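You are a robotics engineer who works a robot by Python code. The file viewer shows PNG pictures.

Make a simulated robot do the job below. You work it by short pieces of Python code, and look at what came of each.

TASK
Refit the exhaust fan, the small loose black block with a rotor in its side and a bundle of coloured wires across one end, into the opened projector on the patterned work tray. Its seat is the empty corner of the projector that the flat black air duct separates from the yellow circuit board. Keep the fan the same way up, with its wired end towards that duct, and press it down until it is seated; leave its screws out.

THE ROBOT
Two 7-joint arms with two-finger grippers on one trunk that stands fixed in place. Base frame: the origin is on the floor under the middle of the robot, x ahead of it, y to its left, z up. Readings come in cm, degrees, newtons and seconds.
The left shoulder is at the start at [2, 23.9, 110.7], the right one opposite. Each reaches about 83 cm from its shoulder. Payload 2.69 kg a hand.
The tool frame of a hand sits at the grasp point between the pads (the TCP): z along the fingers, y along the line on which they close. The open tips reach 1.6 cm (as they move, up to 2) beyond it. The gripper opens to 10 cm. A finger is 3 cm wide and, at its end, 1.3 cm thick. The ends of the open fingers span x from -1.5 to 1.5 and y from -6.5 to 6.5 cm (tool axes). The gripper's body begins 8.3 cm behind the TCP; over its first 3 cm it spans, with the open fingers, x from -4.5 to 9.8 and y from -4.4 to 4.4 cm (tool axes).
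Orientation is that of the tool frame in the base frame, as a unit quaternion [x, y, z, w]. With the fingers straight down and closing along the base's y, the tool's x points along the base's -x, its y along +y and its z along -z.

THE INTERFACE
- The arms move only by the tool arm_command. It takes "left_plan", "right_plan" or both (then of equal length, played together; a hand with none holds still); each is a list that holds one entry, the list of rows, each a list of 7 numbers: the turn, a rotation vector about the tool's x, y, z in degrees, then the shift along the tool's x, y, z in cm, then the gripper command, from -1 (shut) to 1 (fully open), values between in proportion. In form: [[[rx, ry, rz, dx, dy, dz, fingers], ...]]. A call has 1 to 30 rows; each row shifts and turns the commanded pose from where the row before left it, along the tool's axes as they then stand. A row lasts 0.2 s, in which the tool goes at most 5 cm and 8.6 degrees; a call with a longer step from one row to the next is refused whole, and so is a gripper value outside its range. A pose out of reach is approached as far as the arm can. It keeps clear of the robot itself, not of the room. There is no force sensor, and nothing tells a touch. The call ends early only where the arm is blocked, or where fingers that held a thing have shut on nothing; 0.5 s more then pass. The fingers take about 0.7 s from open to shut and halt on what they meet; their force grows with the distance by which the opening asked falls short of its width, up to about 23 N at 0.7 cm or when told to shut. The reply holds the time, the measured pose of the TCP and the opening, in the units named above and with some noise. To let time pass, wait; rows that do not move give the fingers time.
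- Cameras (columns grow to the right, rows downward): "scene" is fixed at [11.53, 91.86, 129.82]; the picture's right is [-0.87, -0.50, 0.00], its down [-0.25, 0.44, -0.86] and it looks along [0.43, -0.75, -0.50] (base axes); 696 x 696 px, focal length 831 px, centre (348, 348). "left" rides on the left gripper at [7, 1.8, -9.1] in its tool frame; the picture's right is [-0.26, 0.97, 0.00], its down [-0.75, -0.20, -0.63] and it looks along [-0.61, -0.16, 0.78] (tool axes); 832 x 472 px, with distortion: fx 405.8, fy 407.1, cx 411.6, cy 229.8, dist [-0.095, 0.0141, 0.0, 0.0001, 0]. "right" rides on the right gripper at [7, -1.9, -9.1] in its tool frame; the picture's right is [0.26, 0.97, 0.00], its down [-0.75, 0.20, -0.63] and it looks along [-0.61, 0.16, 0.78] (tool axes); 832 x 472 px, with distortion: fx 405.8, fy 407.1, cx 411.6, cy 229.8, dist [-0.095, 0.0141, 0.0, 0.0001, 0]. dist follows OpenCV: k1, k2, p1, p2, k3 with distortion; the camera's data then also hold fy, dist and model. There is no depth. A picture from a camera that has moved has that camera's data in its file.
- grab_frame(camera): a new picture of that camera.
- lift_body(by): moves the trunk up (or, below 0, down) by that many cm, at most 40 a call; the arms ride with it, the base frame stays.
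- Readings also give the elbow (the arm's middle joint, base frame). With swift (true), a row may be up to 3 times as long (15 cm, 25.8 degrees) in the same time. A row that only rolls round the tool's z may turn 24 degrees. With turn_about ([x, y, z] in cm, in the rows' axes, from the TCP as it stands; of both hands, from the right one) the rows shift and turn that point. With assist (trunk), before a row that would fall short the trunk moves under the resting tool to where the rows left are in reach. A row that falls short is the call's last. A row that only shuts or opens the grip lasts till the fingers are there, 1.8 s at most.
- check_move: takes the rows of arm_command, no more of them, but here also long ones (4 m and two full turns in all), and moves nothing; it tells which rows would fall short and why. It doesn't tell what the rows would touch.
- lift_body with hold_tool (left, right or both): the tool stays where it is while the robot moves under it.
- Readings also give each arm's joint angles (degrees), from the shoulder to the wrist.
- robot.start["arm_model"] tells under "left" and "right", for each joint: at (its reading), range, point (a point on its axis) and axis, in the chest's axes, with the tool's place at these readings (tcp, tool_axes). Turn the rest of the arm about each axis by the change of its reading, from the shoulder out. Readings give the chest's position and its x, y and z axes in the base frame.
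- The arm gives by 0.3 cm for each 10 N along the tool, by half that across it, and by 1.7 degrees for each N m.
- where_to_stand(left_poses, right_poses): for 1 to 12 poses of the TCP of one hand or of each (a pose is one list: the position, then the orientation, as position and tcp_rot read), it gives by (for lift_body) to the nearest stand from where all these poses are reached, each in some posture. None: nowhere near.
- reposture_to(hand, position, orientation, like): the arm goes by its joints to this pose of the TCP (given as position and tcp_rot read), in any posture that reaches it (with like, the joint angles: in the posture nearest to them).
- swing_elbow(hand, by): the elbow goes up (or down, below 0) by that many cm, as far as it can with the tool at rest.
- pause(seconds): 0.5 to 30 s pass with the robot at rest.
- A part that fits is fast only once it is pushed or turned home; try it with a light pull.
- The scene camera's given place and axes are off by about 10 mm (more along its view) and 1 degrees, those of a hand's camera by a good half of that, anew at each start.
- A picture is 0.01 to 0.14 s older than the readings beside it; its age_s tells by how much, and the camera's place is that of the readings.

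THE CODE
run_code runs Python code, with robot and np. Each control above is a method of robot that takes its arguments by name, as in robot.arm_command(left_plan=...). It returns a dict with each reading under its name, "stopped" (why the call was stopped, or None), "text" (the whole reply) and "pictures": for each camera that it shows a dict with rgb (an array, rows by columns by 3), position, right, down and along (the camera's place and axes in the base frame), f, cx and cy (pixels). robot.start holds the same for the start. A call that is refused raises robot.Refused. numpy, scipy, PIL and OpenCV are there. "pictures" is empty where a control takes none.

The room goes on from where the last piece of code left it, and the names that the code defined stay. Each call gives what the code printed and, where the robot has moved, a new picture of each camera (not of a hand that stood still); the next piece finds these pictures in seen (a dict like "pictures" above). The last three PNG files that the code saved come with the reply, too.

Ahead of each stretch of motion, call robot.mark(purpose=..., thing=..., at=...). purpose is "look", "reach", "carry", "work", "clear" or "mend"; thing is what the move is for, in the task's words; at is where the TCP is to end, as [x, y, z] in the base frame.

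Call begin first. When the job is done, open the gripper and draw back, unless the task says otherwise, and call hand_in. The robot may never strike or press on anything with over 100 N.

Request:
begin()

```text
The code runs in /workdir/runs/start0.
time: 0.0
left_position: [27.34, 32.98, 96.39]
left_tcp_rot: [0.0, 1.0, -0.002, -0.007]
left_opening: 10.01
left_joint angles: [171.9, 5.9, -19.8, 141.4, -5.2, -28.8, -15.9]
left_elbow: [9.35, 28.3, 141.82]
right_position: [43.19, 0.11, 101.56]
right_tcp_rot: [0.001, 1.0, -0.001, -0.001]
right_opening: 10.0
right_joint angles: [118.8, 12.1, 75.4, 92.2, 117.2, 81.7, -105.4]
right_elbow: [30.14, -27.61, 125.47]
trunk travel left (down, up): [-33.4, 35.6]
chest position: [1.88, 0.1, 110.69]
chest axes: [[0.9999, 0.0003, -0.0172], [-0.0003, 1.0, 0.0], [0.0172, 0.0, 0.9999]]
at 0 s; pictures: scene, right, left
```

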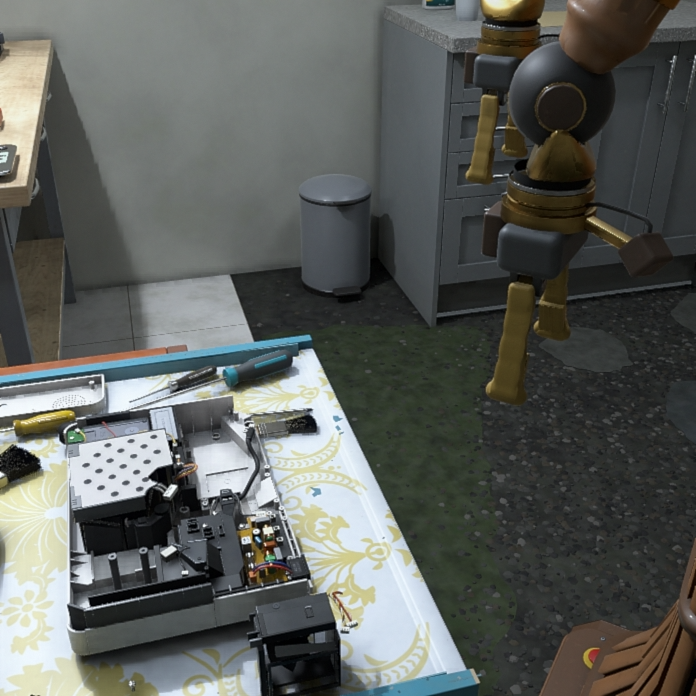

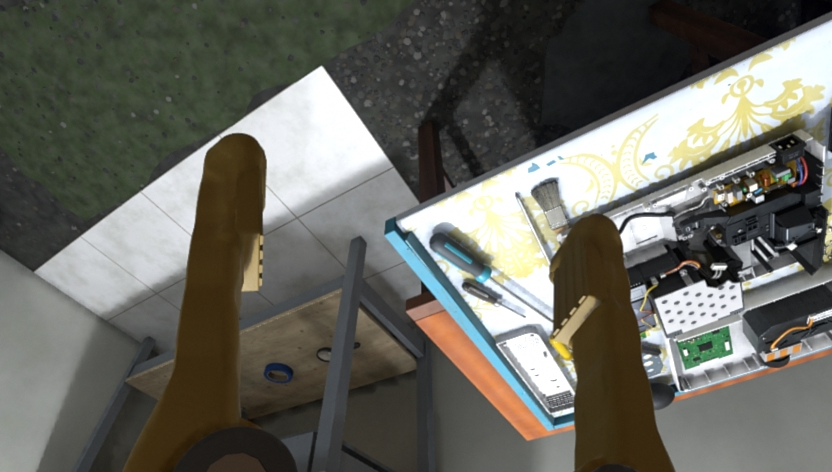

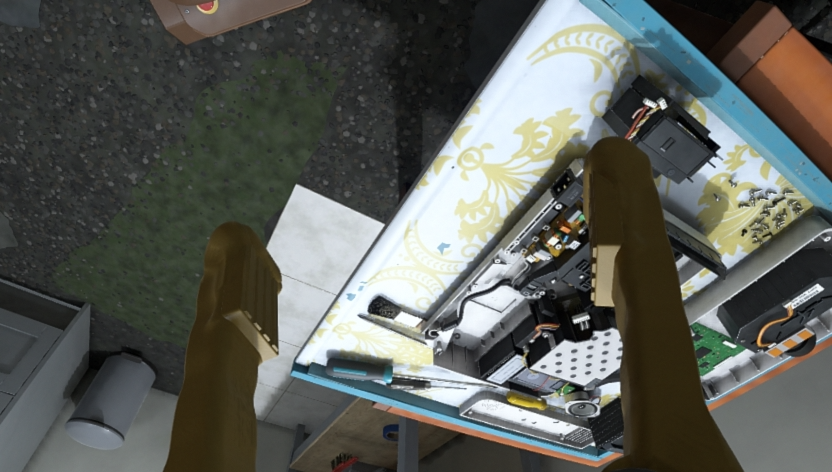

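```python
from PIL import Image
import cv2, os
S=robot.start
print(S.keys())
for k,p in S['pictures'].items():
    print(k,{a:(b if a!='rgb' else b.shape) for a,b in p.items()})
print(S['arm_model'])
def crop(p,box,s,name):
    im=Image.fromarray(p['rgb']).crop(box)
    im=im.resize((int(im.width*s),int(im.height*s)),Image.LANCZOS); im.save(name)
crop(S['pictures']['scene'],(0,330,480,696),2.6,'a.png')
crop(S['pictures']['left'],(400,20,832,472),2.6,'b.png')
crop(S['pictures']['right'],(500,90,832,420),3.2,'c.png')
```

```text
dict_keys(['stopped', 'text', 'time', 'left_position', 'left_tcp_rot', 'left_opening', 'left_joint angles', 'left_elbow', 'right_position', 'right_tcp_rot', 'right_opening', 'right_joint angles', 'right_elbow', 'trunk travel left (down, up)', 'chest position', 'chest axes', 'pictures', 'arm_model'])
scene {'position': array([ 11.53,  91.86, 129.82]), 'right': array([-0.8674, -0.4976,  0.    ]), 'down': array([-0.2502,  0.4361, -0.8644]), 'along': array([ 0.4302, -0.7498, -0.5028]), 'f': 830.9, 'cx': 348.0, 'cy': 348.0, 'age_s': 0.083, 'rgb': (696, 696, 3)}
right {'position': array([ 36.2 ,  -1.89, 110.72]), 'right': array([-0.2561,  0.9666, -0.0013]), 'down': array([0.751 , 0.1999, 0.6294]), 'along': array([ 0.6086,  0.1602, -0.7772]), 'f': 405.8, 'cx': 411.6, 'cy': 229.8, 'fy': 407.1, 'dist': array([-0.095 ,  0.0141,  0.    ,  0.0001,  0.    ]), 'model': 'radial', 'age_s': 0.025, 'rgb': (472, 832, 3)}
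left {'position': array([ 20.54,  34.84, 105.53]), 'right': array([ 0.2562,  0.9666, -0.0054]), 'down': array([ 0.7585, -0.1975,  0.6211]), 'along': array([ 0.5993, -0.1632, -0.7837]), 'f': 405.8, 'cx': 411.6, 'cy': 229.8, 'fy': 407.1, 'dist': array([-0.095 ,  0.0141,  0.    ,  0.0001,  0.    ]), 'model': 'radial', 'age_s': 0.043, 'rgb': (472, 832, 3)}
{'left': {'at': [171.89, 5.94, -19.83, 141.45, -5.25, -28.81, -15.87], 'range': [[-66.0, 170.0], [-23.0, 147.0], [-147.0, 147.0], [2.0, 144.0], [-164.0, 164.0], [-115.0, 115.0], [-172.0, 172.0]], 'point': [[0.09, 16.97, 0.04], [0.09, 23.88, 0.05], [1.28, 24.88, 9.59], [6.82, 28.21, 31.42], [13.79, 30.41, 24.64], [23.55, 33.03, 7.1], [23.68, 33.01, 1.61]], 'axis': [[0.0, -1.0, 0.0], [-0.9923, 0.0, 0.1241], [-0.1234, -0.1034, -0.987], [-0.3486, 0.9357, -0.0545], [-0.4825, -0.1294, 0.8663], [0.2737, -0.9618, 0.0088], [-0.0219, 0.003, 0.9998]], 'slides': [False, False, False, False, False, False, False], 'tcp': [24.0, 32.97, -13.39], 'tool_axes': [[-0.9998, -0.0005, -0.0219], [-0.0004, 1.0, -0.003], [0.0219, -0.003, -0.9998]]}, 'right': {'at': [118.83, 12.1, 75.39, 92.16, 117.19, 81.72, -105.42], 'range': [[-66.0, 170.0], [-23.0, 147.0], [-147.0, 147.0], [2.0, 144.0], [-164.0, 164.0], [-115.0, 115.0], [-172.0, 172.0]], 'point': [[0.09, -16.98, 0.04], [0.09, -23.89, 0.04], [8.3, -25.91, 4.75], [28.33, -27.84, 15.37], [33.44, -19.28, 15.5], [38.88, 0.01, 12.74], [39.07, 0.01, 7.24]], 'axis': [[0.0, -1.0, 0.0], [0.4973, 0.0, -0.8676], [0.8483, -0.2096, 0.4862], [-0.4354, 0.2466, 0.8658], [0.2692, 0.9534, -0.1362], [-0.9631, 0.2672, -0.0326], [0.0335, -0.0012, -0.9994]], 'slides': [False, False, False, False, False, False, False], 'tcp': [39.57, -0.01, -7.75], 'tool_axes': [[-0.9994, 0.0013, -0.0335], [0.0014, 1.0, -0.0011], [0.0335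, -0.0012, -0.9994]]}}
at 0 s; pictures: a.png, b.png, c.png
```

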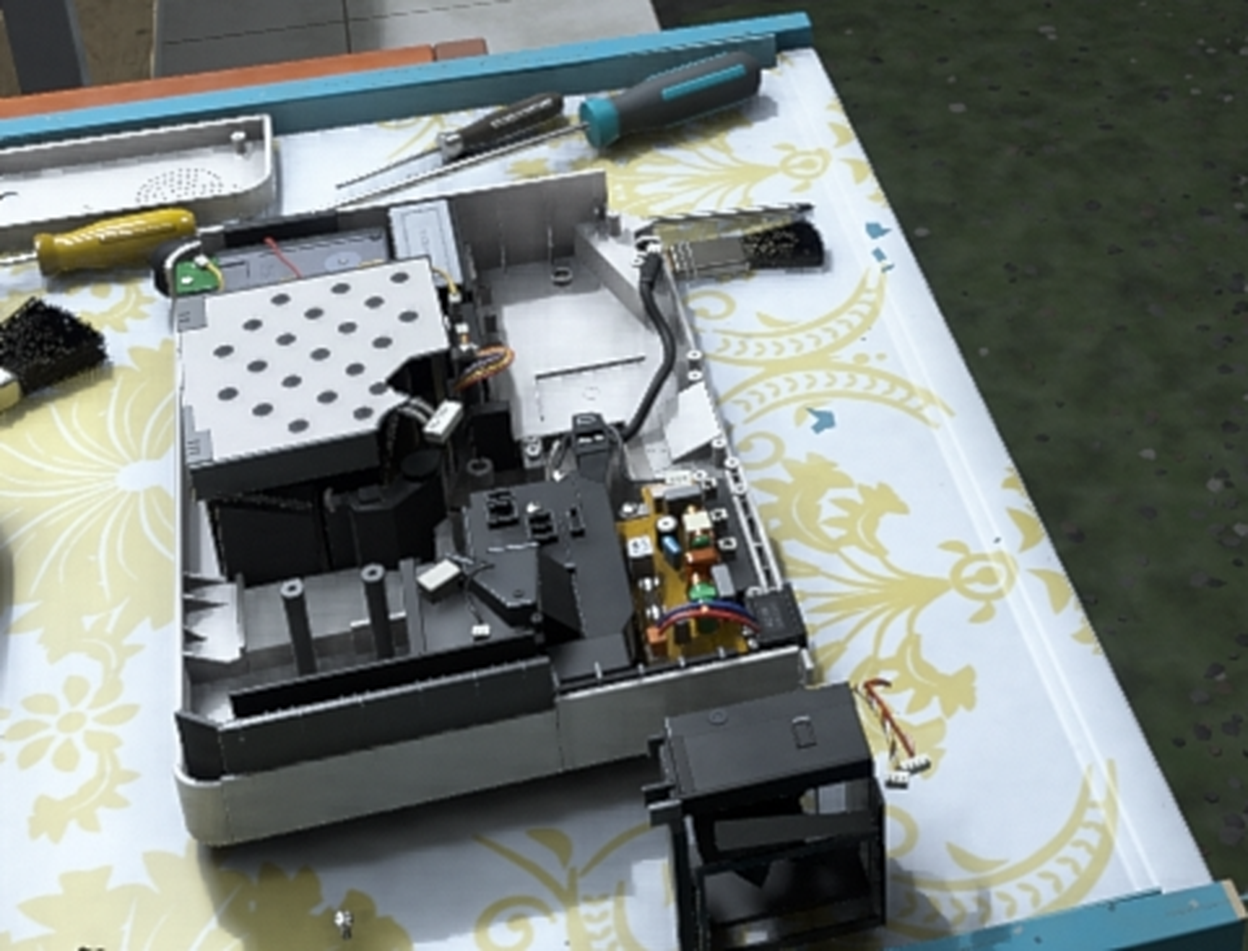

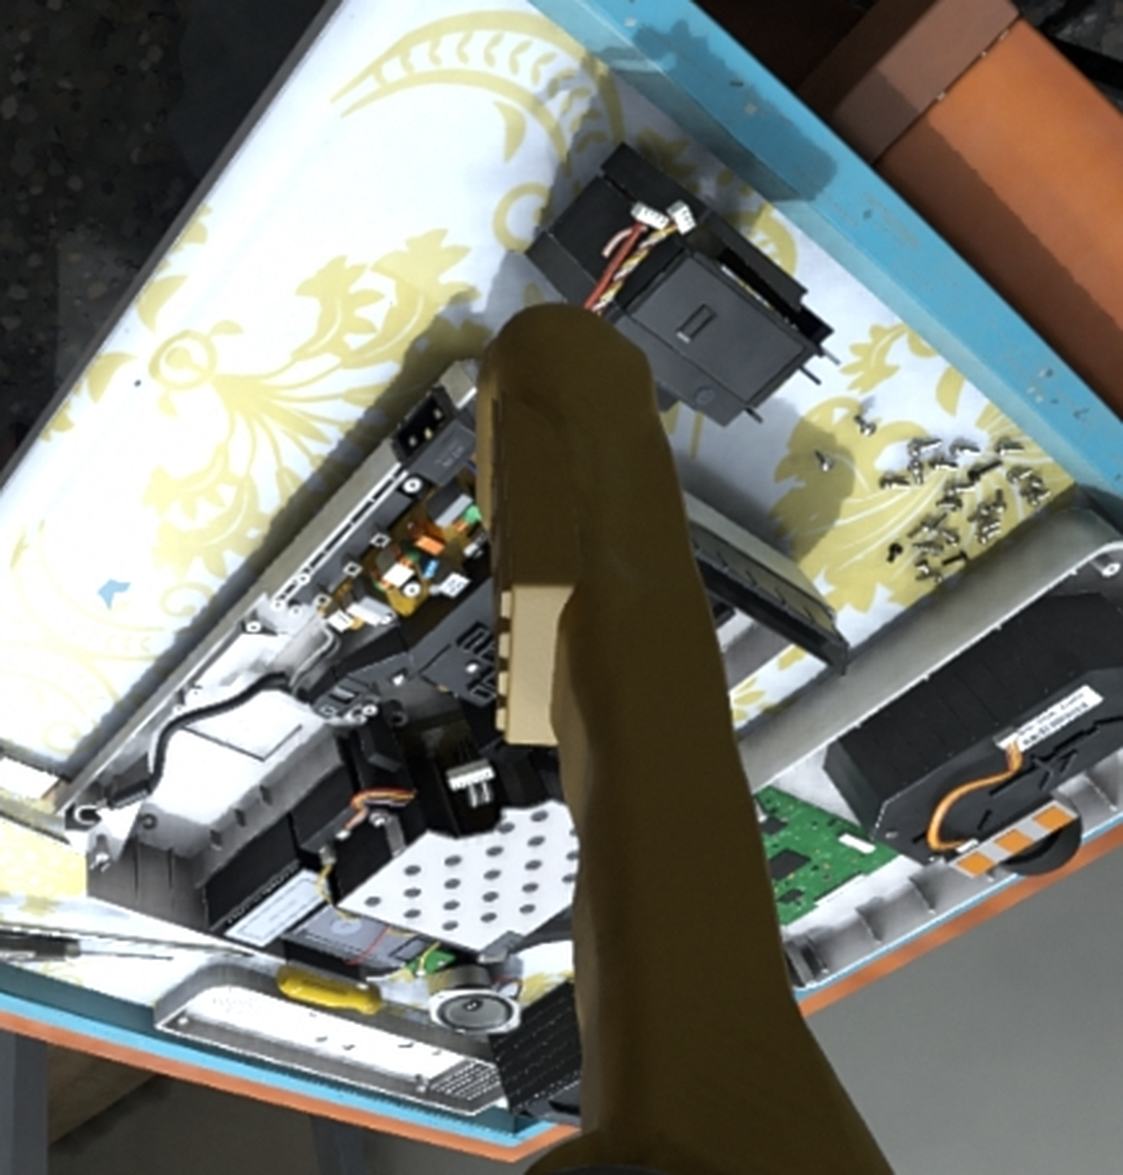

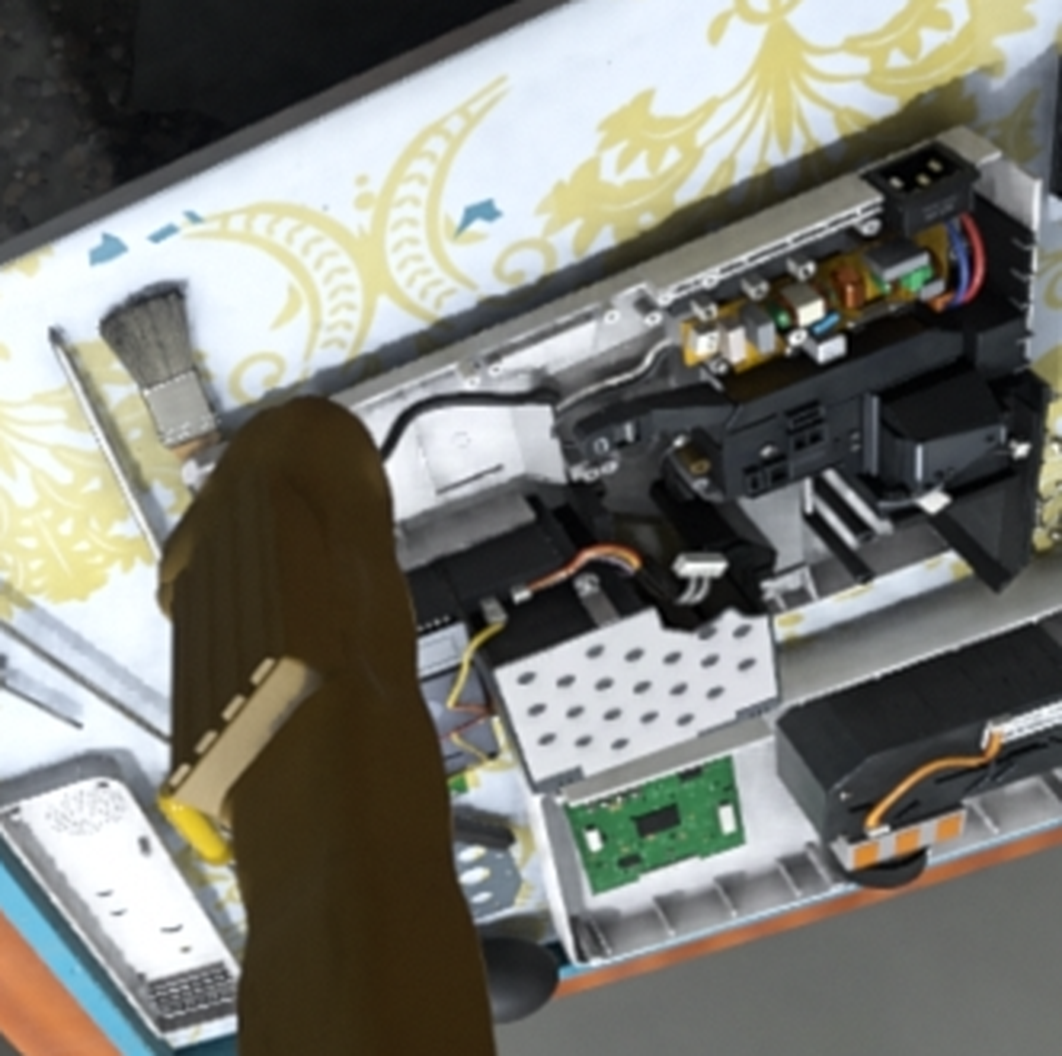

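```python
from scipy.spatial.transform import Rotation as R
def avg(cam,n=8):
    ps=[robot.grab_frame(camera=cam)['pictures'][cam] for i in range(n)]
    p=dict(ps[-1]); p['rgb']=np.mean([q['rgb'].astype(float) for q in ps],0).round().astype(np.uint8)
    for k in ['position','right','down','along']:
        p[k]=np.mean([q[k] for q in ps],0)
    return p
def Kd(p):
    K=np.array([[p['f'],0,p['cx']],[0,p.get('fy',p['f']),p['cy']],[0,0,1.]])
    return K,np.array(p.get('dist',np.zeros(5)),float)
def Rc(p):
    M=np.array([p['right'],p['down'],p['along']]).T
    u,s,v=np.linalg.svd(M); return u@v
def ray(p,uv):
    K,d=Kd(p)
    x=cv2.undistortPointsIter(np.array([[uv]],float),K,d,None,None,(3,50,1e-9))[0,0]
    v=Rc(p)@np.array([x[0],x[1],1.]); return np.array(p['position'],float),v/np.linalg.norm(v)
def proj(p,P):
    K,d=Kd(p); P=np.atleast_2d(np.array(P,float))
    Q=(P-p['position'])@Rc(p)
    return cv2.projectPoints(Q,np.zeros(3),np.zeros(3),K,d)[0][:,0]
def tri(*obs):
    A=np.zeros((3,3));b=np.zeros(3)
    for p,uv in obs:
        o,v=ray(p,uv);M=np.eye(3)-np.outer(v,v);A+=M;b+=M@o
    P=np.linalg.solve(A,b)
    return P.round(2),[ (proj(p,P)[0]-uv).round(1) for p,uv in obs]
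def onz(p,uv,z):
    o,v=ray(p,uv); return (o+v*(z-o[2])/v[2])
from PIL import ImageDraw
def crop(p,box,s,name,gam=1.0,grid=20,pts=None,lines=None):
    a=p['rgb'].astype(float)/255
    a=(a**gam*255).astype(np.uint8)
    im=Image.fromarray(a).crop(box)
    im=im.resize((int(im.width*s),int(im.height*s)),Image.BICUBIC)
    d=ImageDraw.Draw(im)
    f=lambda u,v:((u-box[0]+.5)*s,(v-box[1]+.5)*s)
    if grid:
        for u in range(-(-box[0]//grid)*grid,box[2],grid):
            x,_=f(u,0); d.line([x,0,x,8],fill=(255,0,0)); d.text((x+2,8),str(u),fill=(255,0,0))
        for v in range(-(-box[1]//grid)*grid,box[3],grid):
            _,y=f(0,v); d.line([0,y,8,y],fill=(255,0,0)); d.text((10,y-5),str(v),fill=(255,0,0))
    if pts is not None:
        for i,(u,v) in enumerate(pts):
            x,y=f(u,v); d.ellipse([x-3,y-3,x+3,y+3],outline=(0,255,0)); d.text((x+4,y+2),str(i),fill=(0,255,0))
    if lines is not None:
        for L in lines:
            d.line([f(*q) for q in L],fill=(255,0,255))
    im.save(name)
S0=avg('scene',12);L0=avg('left',12);R0=avg('right',12)
crop(S0,(55,490,275,670),5.5,'a.png',0.6)
crop(S0,(230,570,380,696),8,'b.png',0.55)
crop(L0,(580,55,740,205),7,'c.png',0.6)
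```

```text
at 0 s; pictures: a.png, b.png, c.png
```

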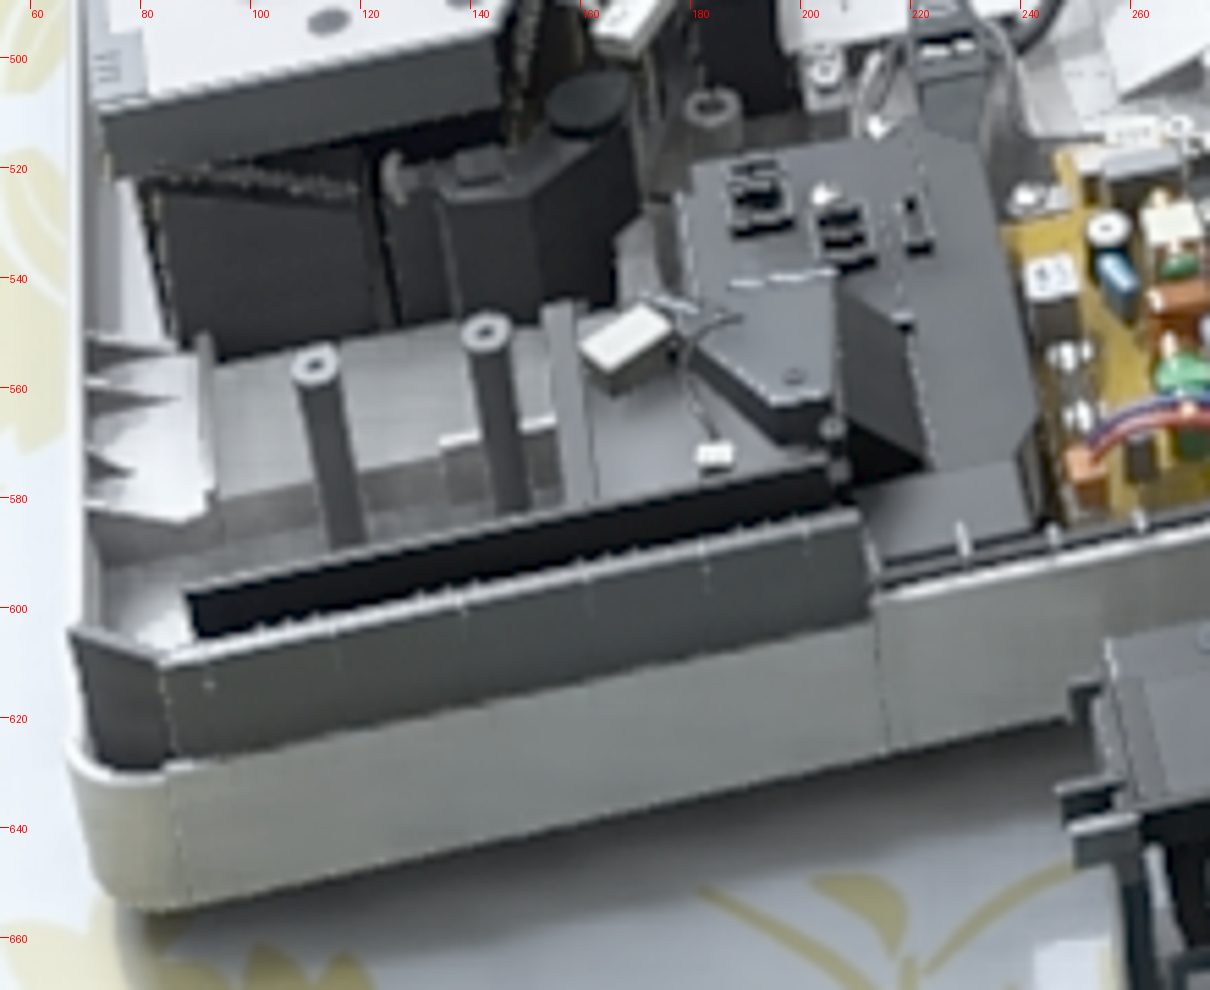

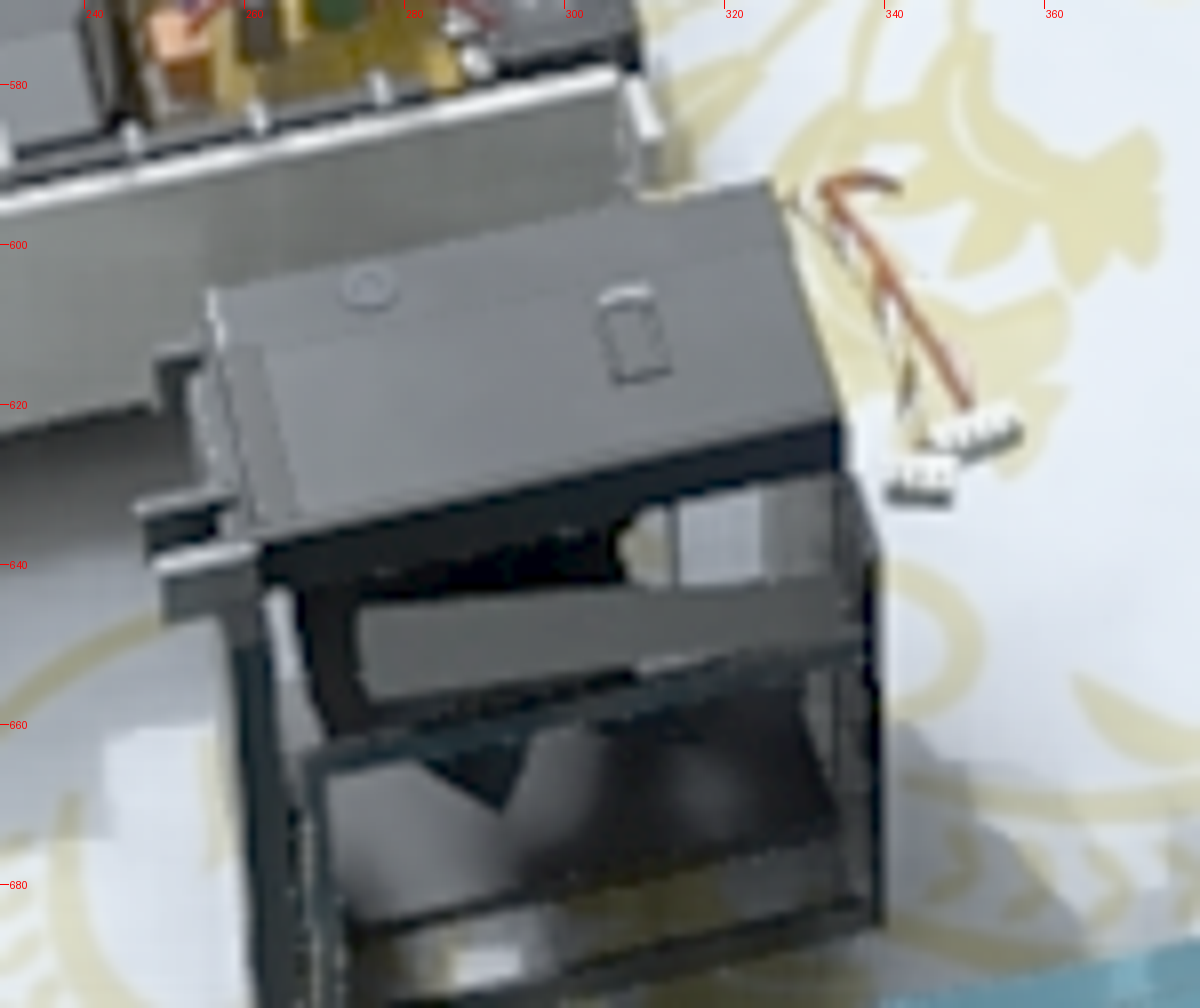

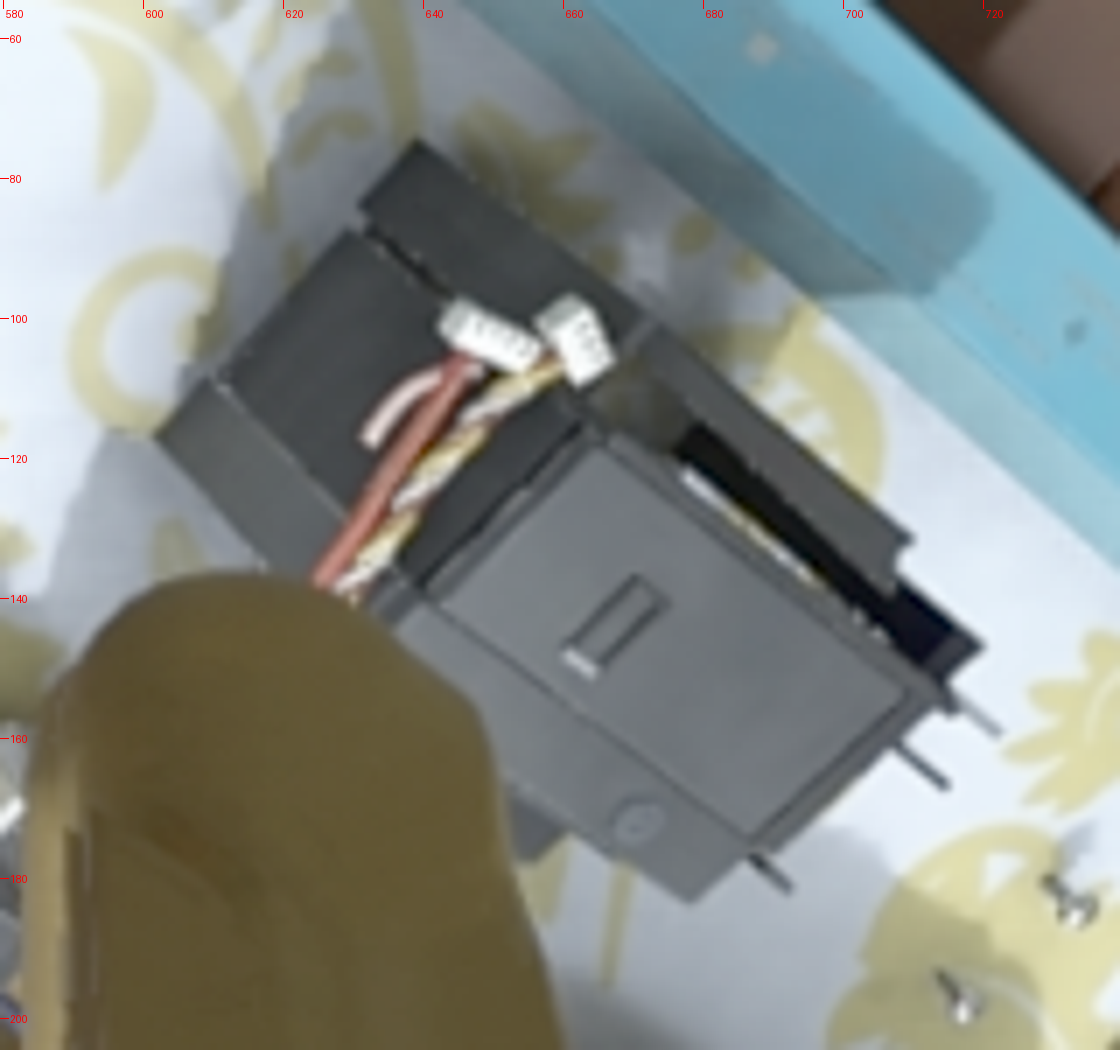

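```python
for n,a,b in [('circ',(275.5,605.5),(670.6,171.2)),('slot',(307.6,606.4),(662.4,149.1)),('FL',(256,605.75),(678.1,183.8)),('NR',(334.9,621.4),(663.8,115.2)),('NL',(260.1,637),(714.5,153.1)),('blue',(315.5,491.5),(443,247.5)),('screw',(132,684),(716.5,197))]:
    print(n,tri((S0,a),(L0,b)))
print('blue',tri((S0,(315.5,491.5)),(L0,(443,247.5)),(R0,(650,156))))
crop(R0,(700,120,832,300),6.5,'a.png',0.6)
crop(L0,(280,150,640,472),3.4,'b.png',0.8)
crop(S0,(40,330,440,696),3,'c.png',0.8)
```

```text
circ (array([41.91, 51.79, 76.09]), [array([-3.5, -4.2]), array([-0.3, -5.4])])
slot (array([39.4 , 50.72, 76.31]), [array([-3.7, -4.1]), array([-0.3, -5.6])])
FL (array([43.35, 52.62, 76.11]), [array([-3.6, -4.7]), array([-0.3, -5.7])])
NR (array([36.67, 50.75, 75.94]), [array([-3.2, -3.1]), array([-0.3, -4.7])])
NL (array([40.95, 55.32, 76.26]), [array([-3.1, -3.7]), array([-0.2, -4.6])])
blue (array([51.4 , 30.29, 68.94]), [array([-2.4, -3.8]), array([-0.1, -4.3])])
screw (array([50.75, 60.68, 70.39]), [array([-3.3, -4.7]), array([-0.2, -4.5])])
blue (array([50.76, 30.69, 69.59]), [array([ 0.4, -4.4]), array([ 2.5, -5.4]), array([-2. ,  1.9])])
at 0 s; pictures: a.png, b.png, c.png
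```

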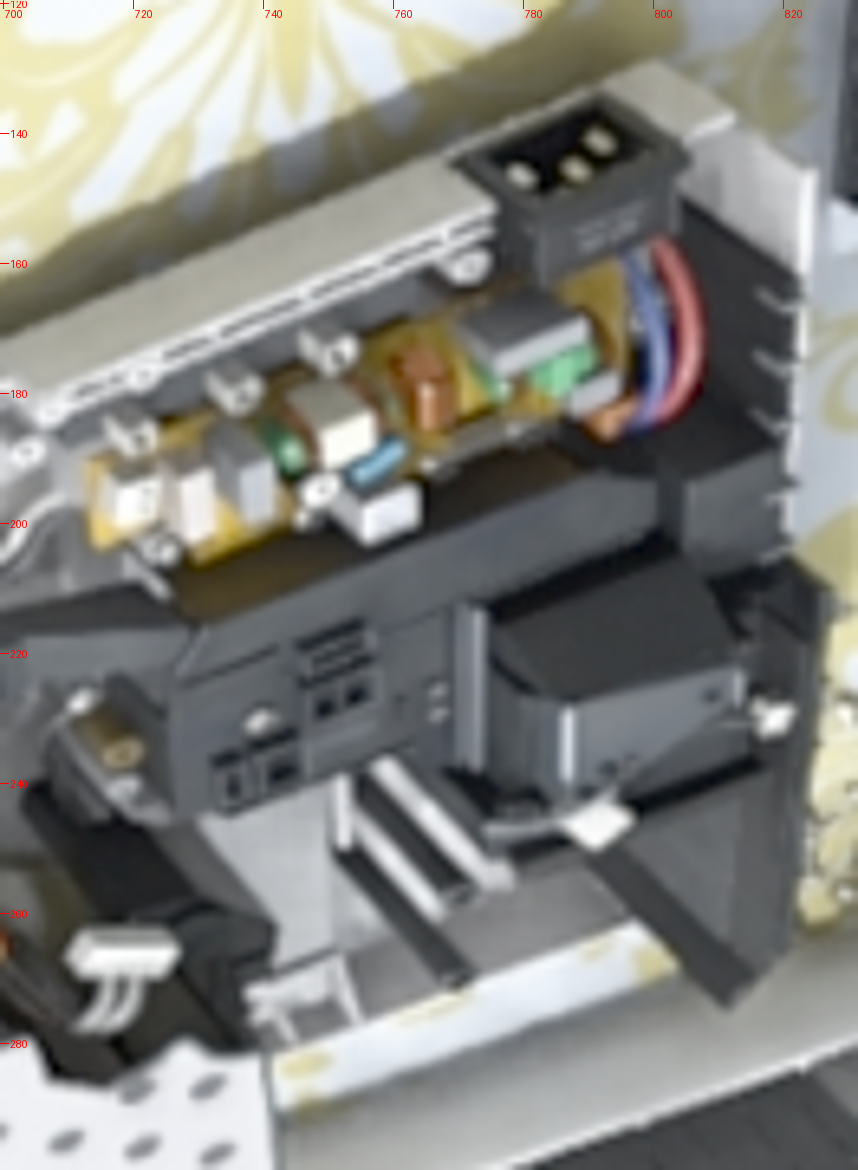

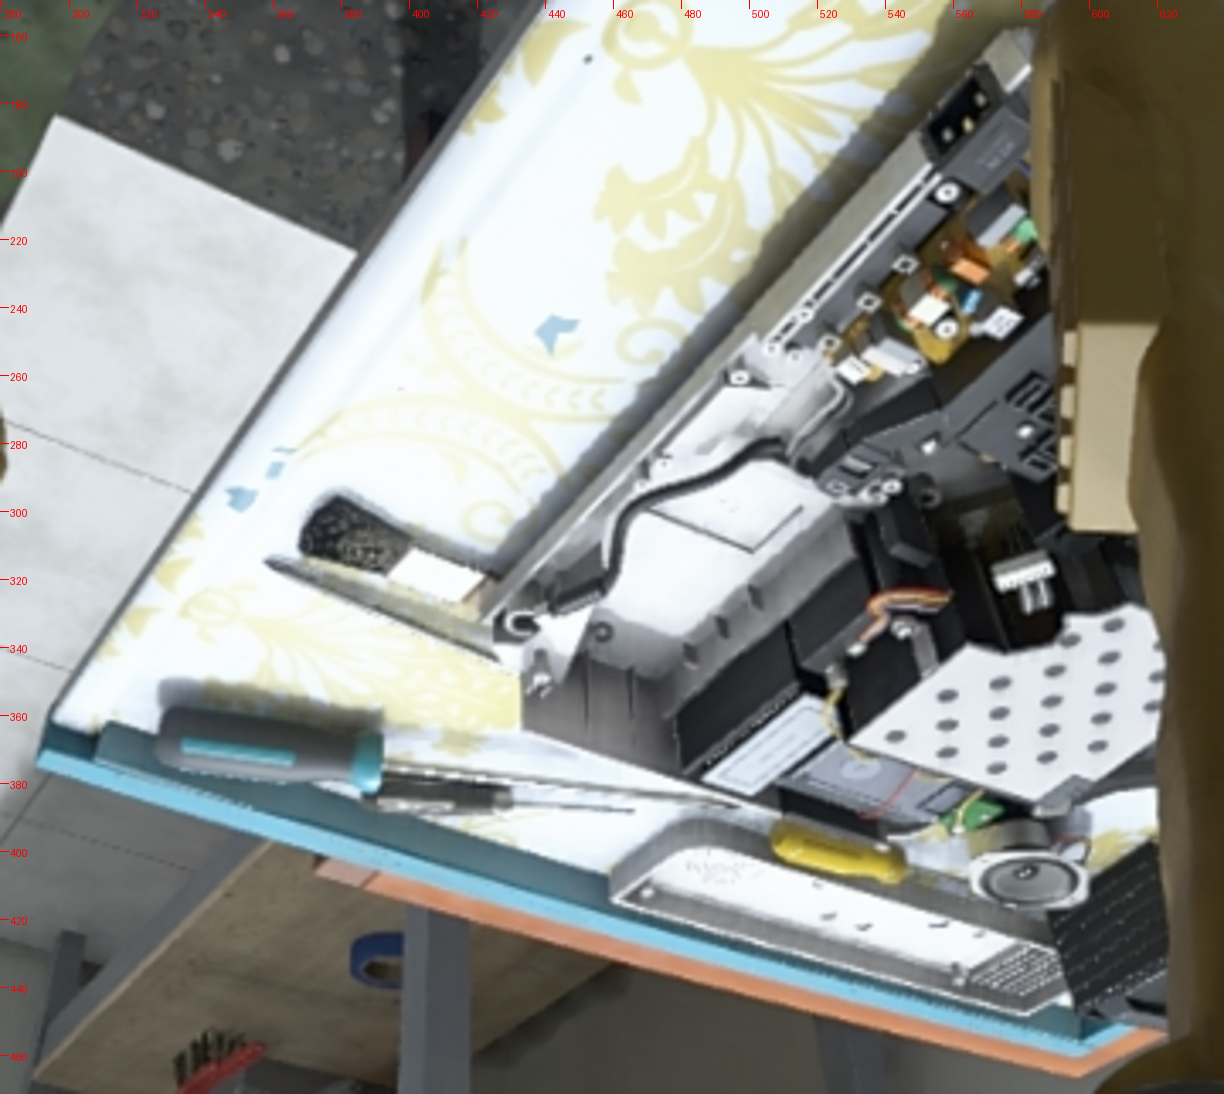

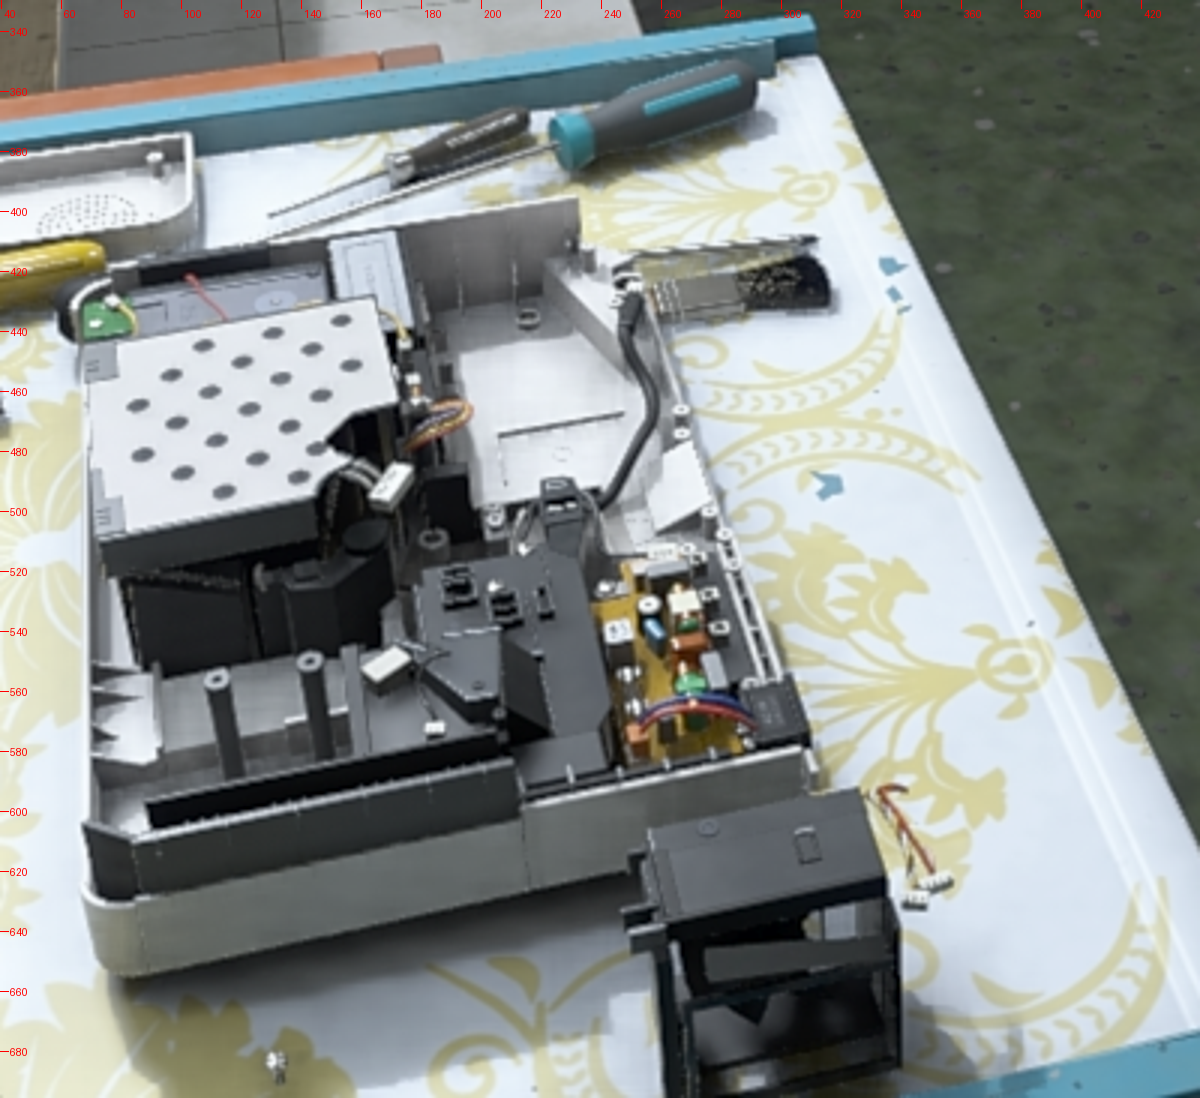

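```python
from scipy import ndimage as ndi
def blobs(p,box,dark=True,k=15,th=35,amin=6,amax=200):
    g=p['rgb'].astype(float).mean(2)
    bg=ndi.grey_closing(g,size=(k,k)) if dark else ndi.grey_opening(g,size=(k,k))
    d=np.abs(bg-g); lab,n=ndi.label(d>th); out=[]
    for i,sl in enumerate(ndi.find_objects(lab)):
        m=lab[sl]==i+1
        if not amin<=m.sum()<=amax: continue
        cy,cx=ndi.center_of_mass(d[sl]*m); cx+=sl[1].start; cy+=sl[0].start
        if box[0]<cx<box[2] and box[1]<cy<box[3]: out.append((round(cx,2),round(cy,2)))
    return out
bS=blobs(S0,(75,430,165,500));bL=blobs(L0,(535,325,622,385),k=11);bR=blobs(R0,(655,280,742,330),k=11)
crop(S0,(60,415,190,520),7,'a.png',pts=bS);crop(L0,(520,315,630,395),8,'b.png',pts=bL);crop(R0,(640,265,755,345),8,'c.png',pts=bR)
print(list(enumerate(bS)),list(enumerate(bL)),list(enumerate(bR)),sep='\n')
print('postA',tri((S0,(111.5,556)),(R0,(769.7,270))))
print('postB',tri((S0,(142.5,550)),(R0,(769.5,257))))
print('wall corner',tri((S0,(66.5,604)),(R0,(811.5,274.5))))
print('wall corner2',tri((S0,(83.5,609)),(R0,(821,265))))
print('wall end',tri((S0,(210,583)),(R0,(827,210))))
print('conn',tri((S0,(184,572)),(R0,(818.3,230))))
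print('conn big',tri((S0,(168,551)),(R0,(791.5,246))))
```

```text
[(0, (np.float64(153.3), np.float64(436.38))), (1, (np.float64(113.88), np.float64(436.65))), (2, (np.float64(130.61), np.float64(440.58))), (3, (np.float64(107.5), np.float64(444.78))), (4, (np.float64(143.55), np.float64(445.89))), (5, (np.float64(120.34), np.float64(450.19))), (6, (np.float64(156.65), np.float64(451.34))), (7, (np.float64(96.78), np.float64(454.6))), (8, (np.float64(133.2), np.float64(455.71))), (9, (np.float64(109.57), np.float64(460.19))), (10, (np.float64(146.58), np.float64(461.32))), (11, (np.float64(85.64), np.float64(464.71))), (12, (np.float64(122.7), np.float64(465.91))), (13, (np.float64(98.52), np.float64(470.51))), (14, (np.float64(136.12), np.float64(471.69))), (15, (np.float64(111.76), np.float64(476.31))), (16, (np.float64(87.27), np.float64(481.09))), (17, (np.float64(125.48), np.float64(482.42))), (18, (np.float64(100.61), np.float64(487.22))), (19, (np.float64(139.3), np.float64(488.56))), (20, (np.float64(114.36), np.float64(493.51)))]
[(0, (np.float64(607.05), np.float64(333.58))), (1, (np.float64(575.8), np.float64(341.43))), (2, (np.float64(605.87), np.float64(343.18))), (3, (np.float64(549.31), np.float64(347.77))), (4, (np.float64(589.89), np.float64(347.03))), (5, (np.float64(619.82), np.float64(348.69))), (6, (np.float64(573.78), np.float64(350.77))), (7, (np.float64(604.73), np.float64(352.38))), (8, (np.float64(558.14), np.float64(354.4))), (9, (np.float64(588.95), np.float64(356.01))), (10, (np.float64(618.32), np.float64(357.55))), (11, (np.float64(573.51), np.float64(359.52))), (12, (np.float64(603.52), np.float64(361.04))), (13, (np.float64(558.17), np.float64(362.97))), (14, (np.float64(588.23), np.float64(364.48))), (15, (np.float64(542.94), np.float64(366.3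))), (16, (np.float64(573.16), np.float64(367.8))), (17, (np.float64(602.49), np.float64(369.23))), (18, (np.float64(558.11), np.float64(371.08))), (19, (np.float64(587.53), np.float64(372.42))), (20, (np.float64(572.67), np.float64(375.67)))]
[(0, (np.float64(684.54), np.float64(283.41))), (1, (np.float64(731.55), np.float64(286.79))), (2, (np.float64(685.56), np.float64(293.15))), (3, (np.float64(697.77), np.float64(294.26))), (4, (np.float64(709.7), np.float64(295.16))), (5, (np.float64(721.49), np.float64(296.08))), (6, (np.float64(732.91), np.float64(297.15))), (7, (np.float64(664.12), np.float64(301.49))), (8, (np.float64(676.41), np.float64(302.46))), (9, (np.float64(688.35), np.float64(303.39))), (10, (np.float64(700.24), np.float64(304.36))), (11, (np.float64(711.74), np.float64(305.01))), (12, (np.float64(723.09), np.float64(306.01))), (13, (np.float64(667.33), np.float64(311.35))), (14, (np.float64(679.32), np.float64(312.09))), (15, (np.float64(691.07), np.float64(312.79))), (16, (np.float64(702.42), np.float64(313.69))), (17, (np.float64(713.7), np.float64(314.45))), (18, (np.float64(670.59), np.float64(320.58))), (19, (np.float64(681.91), np.float64(321.34))), (20, (np.float64(693.33), np.float64(322.11)))]
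postA (array([58.54, 53.72, 74.87]), [array([-0.4, -0.4]), array([ 0. , -0.4])])
postB (array([56.62, 51.69, 74.85]), [array([-0.5, -0.4]), array([ 0.1, -0.4])])
wall corner (array([57.37, 60.22, 75.37]), [array([-0.2, -0.2]), array([ 0. , -0.2])])
wall corner2 (array([55.59, 59.96, 75.44]), [array([0.2, 0.1]), array([-0. ,  0.1])])
wall end (array([48.21, 52.27, 75.43]), [array([-0.2, -0.2]), array([ 0. , -0.2])])
conn (array([50.61, 52.84, 76.07]), [array([-0.6, -0.5]), array([ 0.1, -0.6])])
conn big (array([53.64, 51.47, 76.  ]), [array([-0.8, -0.7]), array([ 0.1, -0.8])])
at 0 s; pictures: a.png, b.png, c.png
```

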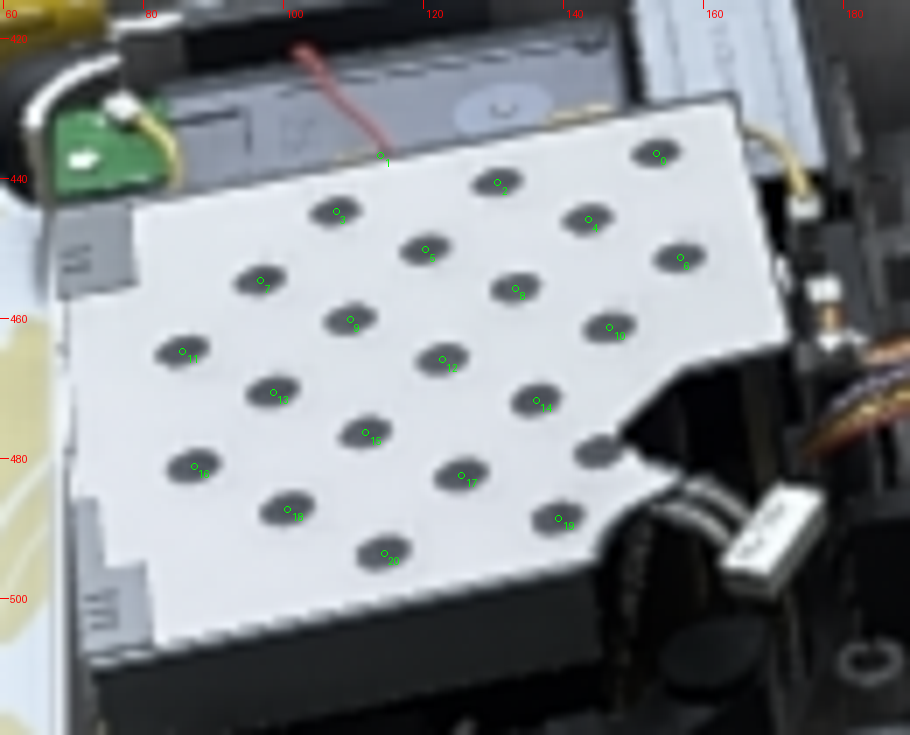

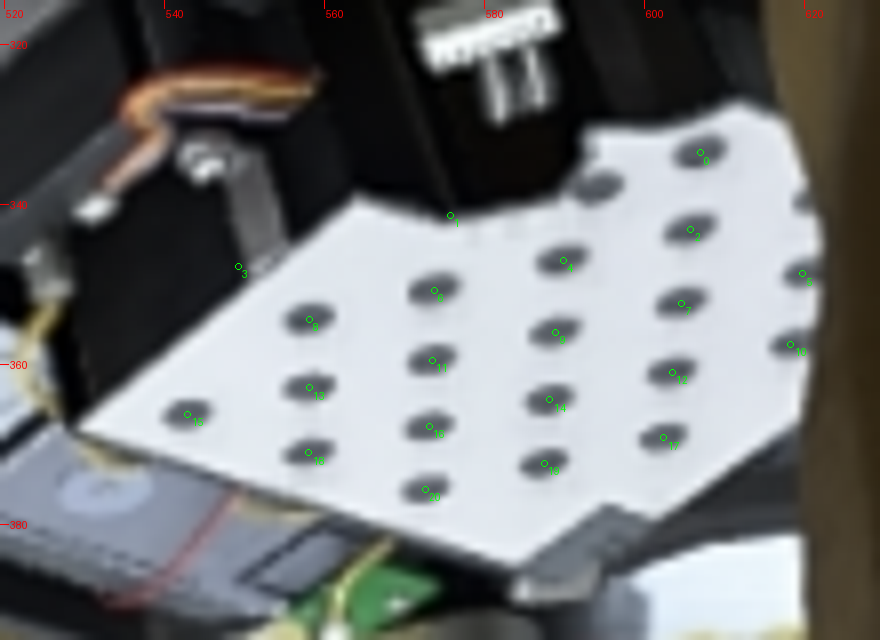

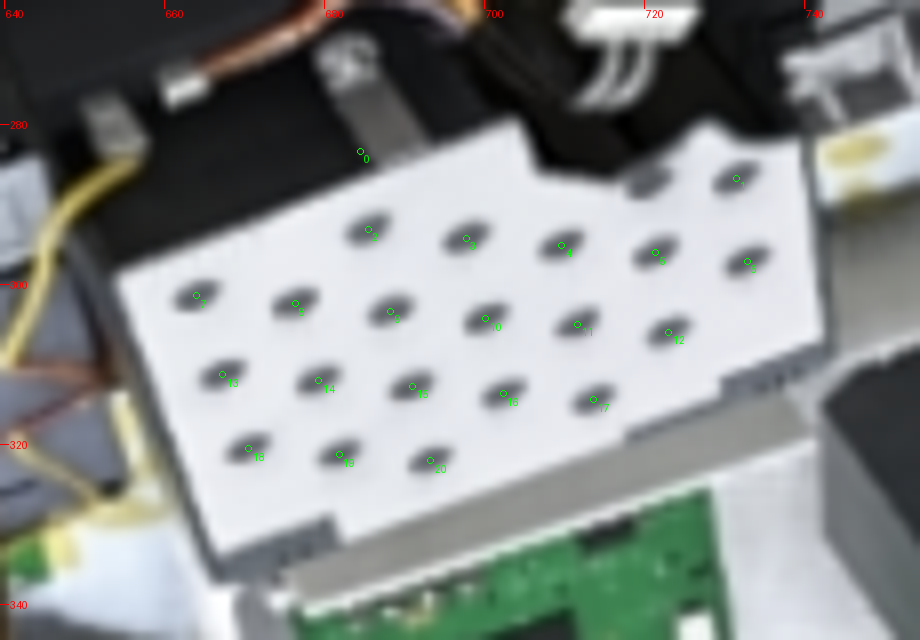

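```python
from scipy.optimize import least_squares
FR={'S0':('scene',S0),'L0':('left',L0),'R0':('right',R0)}
OBS={}
for s,l,r in [(0,15,7),(2,18,13),(3,20,18),(4,13,8),(6,8,2),(10,6,3),(14,4,4),(19,0,1),(17,2,5),(20,None,6),(5,16,14),(7,19,19),(11,17,20),(8,11,9),(9,14,15),(12,9,10),(13,12,16),(15,7,11),(16,None,17),(18,None,12)]:
    o={'S0':bS[s],'R0':bR[r]}
    if l is not None:o['L0']=bL[l]
    OBS['dot%d'%s]=o
OBS.update({
'circ':{'S0':(275.5,605.5),'L0':(670.6,171.2)},
'slot':{'S0':(307.6,606.4),'L0':(662.4,149.1)},
'FL':{'S0':(256,605.75),'L0':(678.1,183.8)},
'blue':{'S0':(315.8,491.5),'L0':(442.8,247.3),'R0':(649.5,156.5)},
'blue2':{'S0':(336.8,418),'L0':(350.2,296),'R0':(533,167.3)},
'spot':{'S0':(383.2,537.2),'L0':(452.4,167)},
'tile':{'S0':(231,274),'L0':(296,183.3),'R0':(323,65.5)},
'postA':{'S0':(111.8,555.9),'R0':(769.7,270)},
'postB':{'S0':(143,550),'R0':(769.5,257)},
'conn':{'S0':(184.3,572),'R0':(818.3,230)},
'cap':{'S0':(255.7,531.2),'L0':(558,246),'R0':(748.6,194.8)},
'sq1':{'S0':(279.4,538.7),'L0':(545.5,227.2),'R0':(751.8,173.2)},
'sq2':{'S0':(276,527.6),'L0':(535,238),'R0':(736.8,180)},
'dscrew':{'S0':(204,524.8),'L0':(581.3,276.3),'R0':(739.5,230.3)},
})
CAMS=['scene','left','right']
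def corr(p,c,f=None):
    M=Rc(p); q=dict(p); pos=np.array(p['position'])+M@c[3:]; M=M@R.from_rotvec(c[:3],degrees=True).as_matrix()
    if f is not None:
        pos=pos+f[3:]; M=R.from_rotvec(f[:3],degrees=True).as_matrix()@M
    q['position']=pos;q['right'],q['down'],q['along']=M.T; return q
SAMEZ=[([k for k in OBS if k.startswith('dot')],0.03),(['blue','blue2','spot'],0.05),(['postA','postB'],0.05)]
def BA(verbose=True):
    global C,PT,CC
    names=[k for k in OBS if len(OBS[k])>1]; fn=[k for k in FR if FR[k][0]!='scene']
    P0=np.array([tri(*[(FR[f][1],uv) for f,uv in OBS[n].items()])[0] for n in names])
    def unpack(x):
        cc={c:x[6*i:6*i+6] for i,c in enumerate(CAMS)}
        ff={f:x[18+6*i:24+6*i] for i,f in enumerate(fn)}
        P=x[18+6*len(fn):].reshape(-1,3)
        return cc,ff,P,{f:corr(FR[f][1],cc[FR[f][0]],ff.get(f)) for f in FR}
    idx={f:[i for i,n in enumerate(names) if f in OBS[n]] for f in FR}
    def res(x):
        cc,ff,P,cams=unpack(x); r=[]
        for f in FR:
            if not idx[f]: continue
            w=np.array([0.25 if names[i].startswith('dot') else 0.6 for i in idx[f]])[:,None]
            r.append(((proj(cams[f],P[idx[f]])-np.array([OBS[names[i]][f] for i in idx[f]]))/w).ravel())
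        r.append(cc['scene']/[.6,.6,.6,.6,.6,1.0]);r.append(cc['left']/.35);r.append(cc['right']/.35)
        for f in fn:r.append(ff[f]/[.08,.08,.08,.04,.04,.04])
        for g,s in SAMEZ:
            z=np.array([P[names.index(n),2] for n in g]); r.append((z-z.mean())/s)
        r.append([(P[names.index('tile'),2]-0.2)/0.4])
        return np.concatenate(r)
    sol=least_squares(res,np.r_[np.zeros(18+6*len(fn)),P0.ravel()],loss='soft_l1',f_scale=2)
    CC,ff,P,C=unpack(sol.x); PT=dict(zip(names,P))
    print('cost',sol.cost,{k:v.round(2) for k,v in CC.items()},{k:v.round(2) for k,v in ff.items()})
    if verbose:
        for n in names:
            if n.startswith('dot') and n not in('dot0','dot3','dot20','dot11'):continue
            print(n,PT[n].round(2),{f:(proj(C[f],PT[n])[0]-uv).round(1).tolist() for f,uv in OBS[n].items()})
BA()
```

```text
cost 1383.431320992092 {'scene': array([-0.87,  0.4 , -0.75, -0.96, -2.51, -2.34]), 'left': array([-0.2 ,  0.49, -0.69,  0.02, -0.27,  0.3 ]), 'right': array([-1.03, -0.2 ,  0.11, -0.07, -0.34,  0.  ])} {'L0': array([-0.  , -0.01,  0.03, -0.  ,  0.  , -0.  ]), 'R0': array([ 0.  , -0.03, -0.01, -0.  , -0.  , -0.  ])}
dot0 [66.24 39.82 77.5 ] {'S0': [0.0, -0.0], 'R0': [-0.0, 0.0], 'L0': [0.0, -0.1]}
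dot3 [69.48 43.48 77.49] {'S0': [-0.0, -0.2], 'R0': [-0.0, -0.2], 'L0': [0.1, -0.0]}
dot20 [63.25 49.02 77.5 ] {'S0': [0.0, 0.0], 'R0': [-0.0, 0.0]}
dot11 [69.04 47.16 77.49] {'S0': [-0.1, -0.2], 'R0': [0.1, -0.2], 'L0': [-0.0, -0.0]}
circ [41.92 51.86 76.3 ] {'S0': [0.4, 0.5], 'L0': [0.0, 0.7]}
slot [39.35 50.71 76.59] {'S0': [0.2, 0.2], 'L0': [0.0, 0.2]}
FL [43.39 52.73 76.28] {'S0': [0.3, 0.4], 'L0': [0.0, 0.5]}
blue [51.05 30.69 69.92] {'S0': [-0.6, -2.3], 'L0': [-0.4, -0.1], 'R0': [1.4, -0.2]}
blue2 [56.1  17.67 70.04] {'S0': [-1.7, -0.0], 'L0': [-0.3, -0.9], 'R0': [-0.2, -0.4]}
spot [40.79 33.7  70.02] {'S0': [-1.3, -0.3], 'L0': [-0.4, -1.2]}
tile [ 76.77 -16.48   0.41] {'S0': [100.2, 299.2], 'L0': [-0.1, 3.7], 'R0': [-0.2, 2.8]}
postA [59.36 53.9  75.11] {'S0': [0.1, 0.2], 'R0': [-0.1, 0.3]}
postB [57.37 51.78 75.11] {'S0': [0.0, 0.0], 'R0': [0.0, 0.1]}
conn [51.31 52.83 76.31] {'S0': [0.1, 0.1], 'R0': [-0.0, 0.2]}
cap [50.67 42.83 73.5 ] {'S0': [-0.5, -0.1], 'L0': [-0.3, 0.2], 'R0': [0.3, -0.6]}
sq1 [48.44 41.82 72.73] {'S0': [-0.2, -0.1], 'L0': [-0.2, -0.2], 'R0': [0.1, 0.1]}
sq2 [49.69 40.66 72.71] {'S0': [-0.5, -0.1], 'L0': [-0.3, 0.1], 'R0': [0.3, -0.4]}
dscrew [55.28 45.2  74.05] {'S0': [0.1, 0.1], 'L0': [0.2, 0.2], 'R0': [-0.1, -0.1]}
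at 0 s; pictures: none, as the robot has not moved
```

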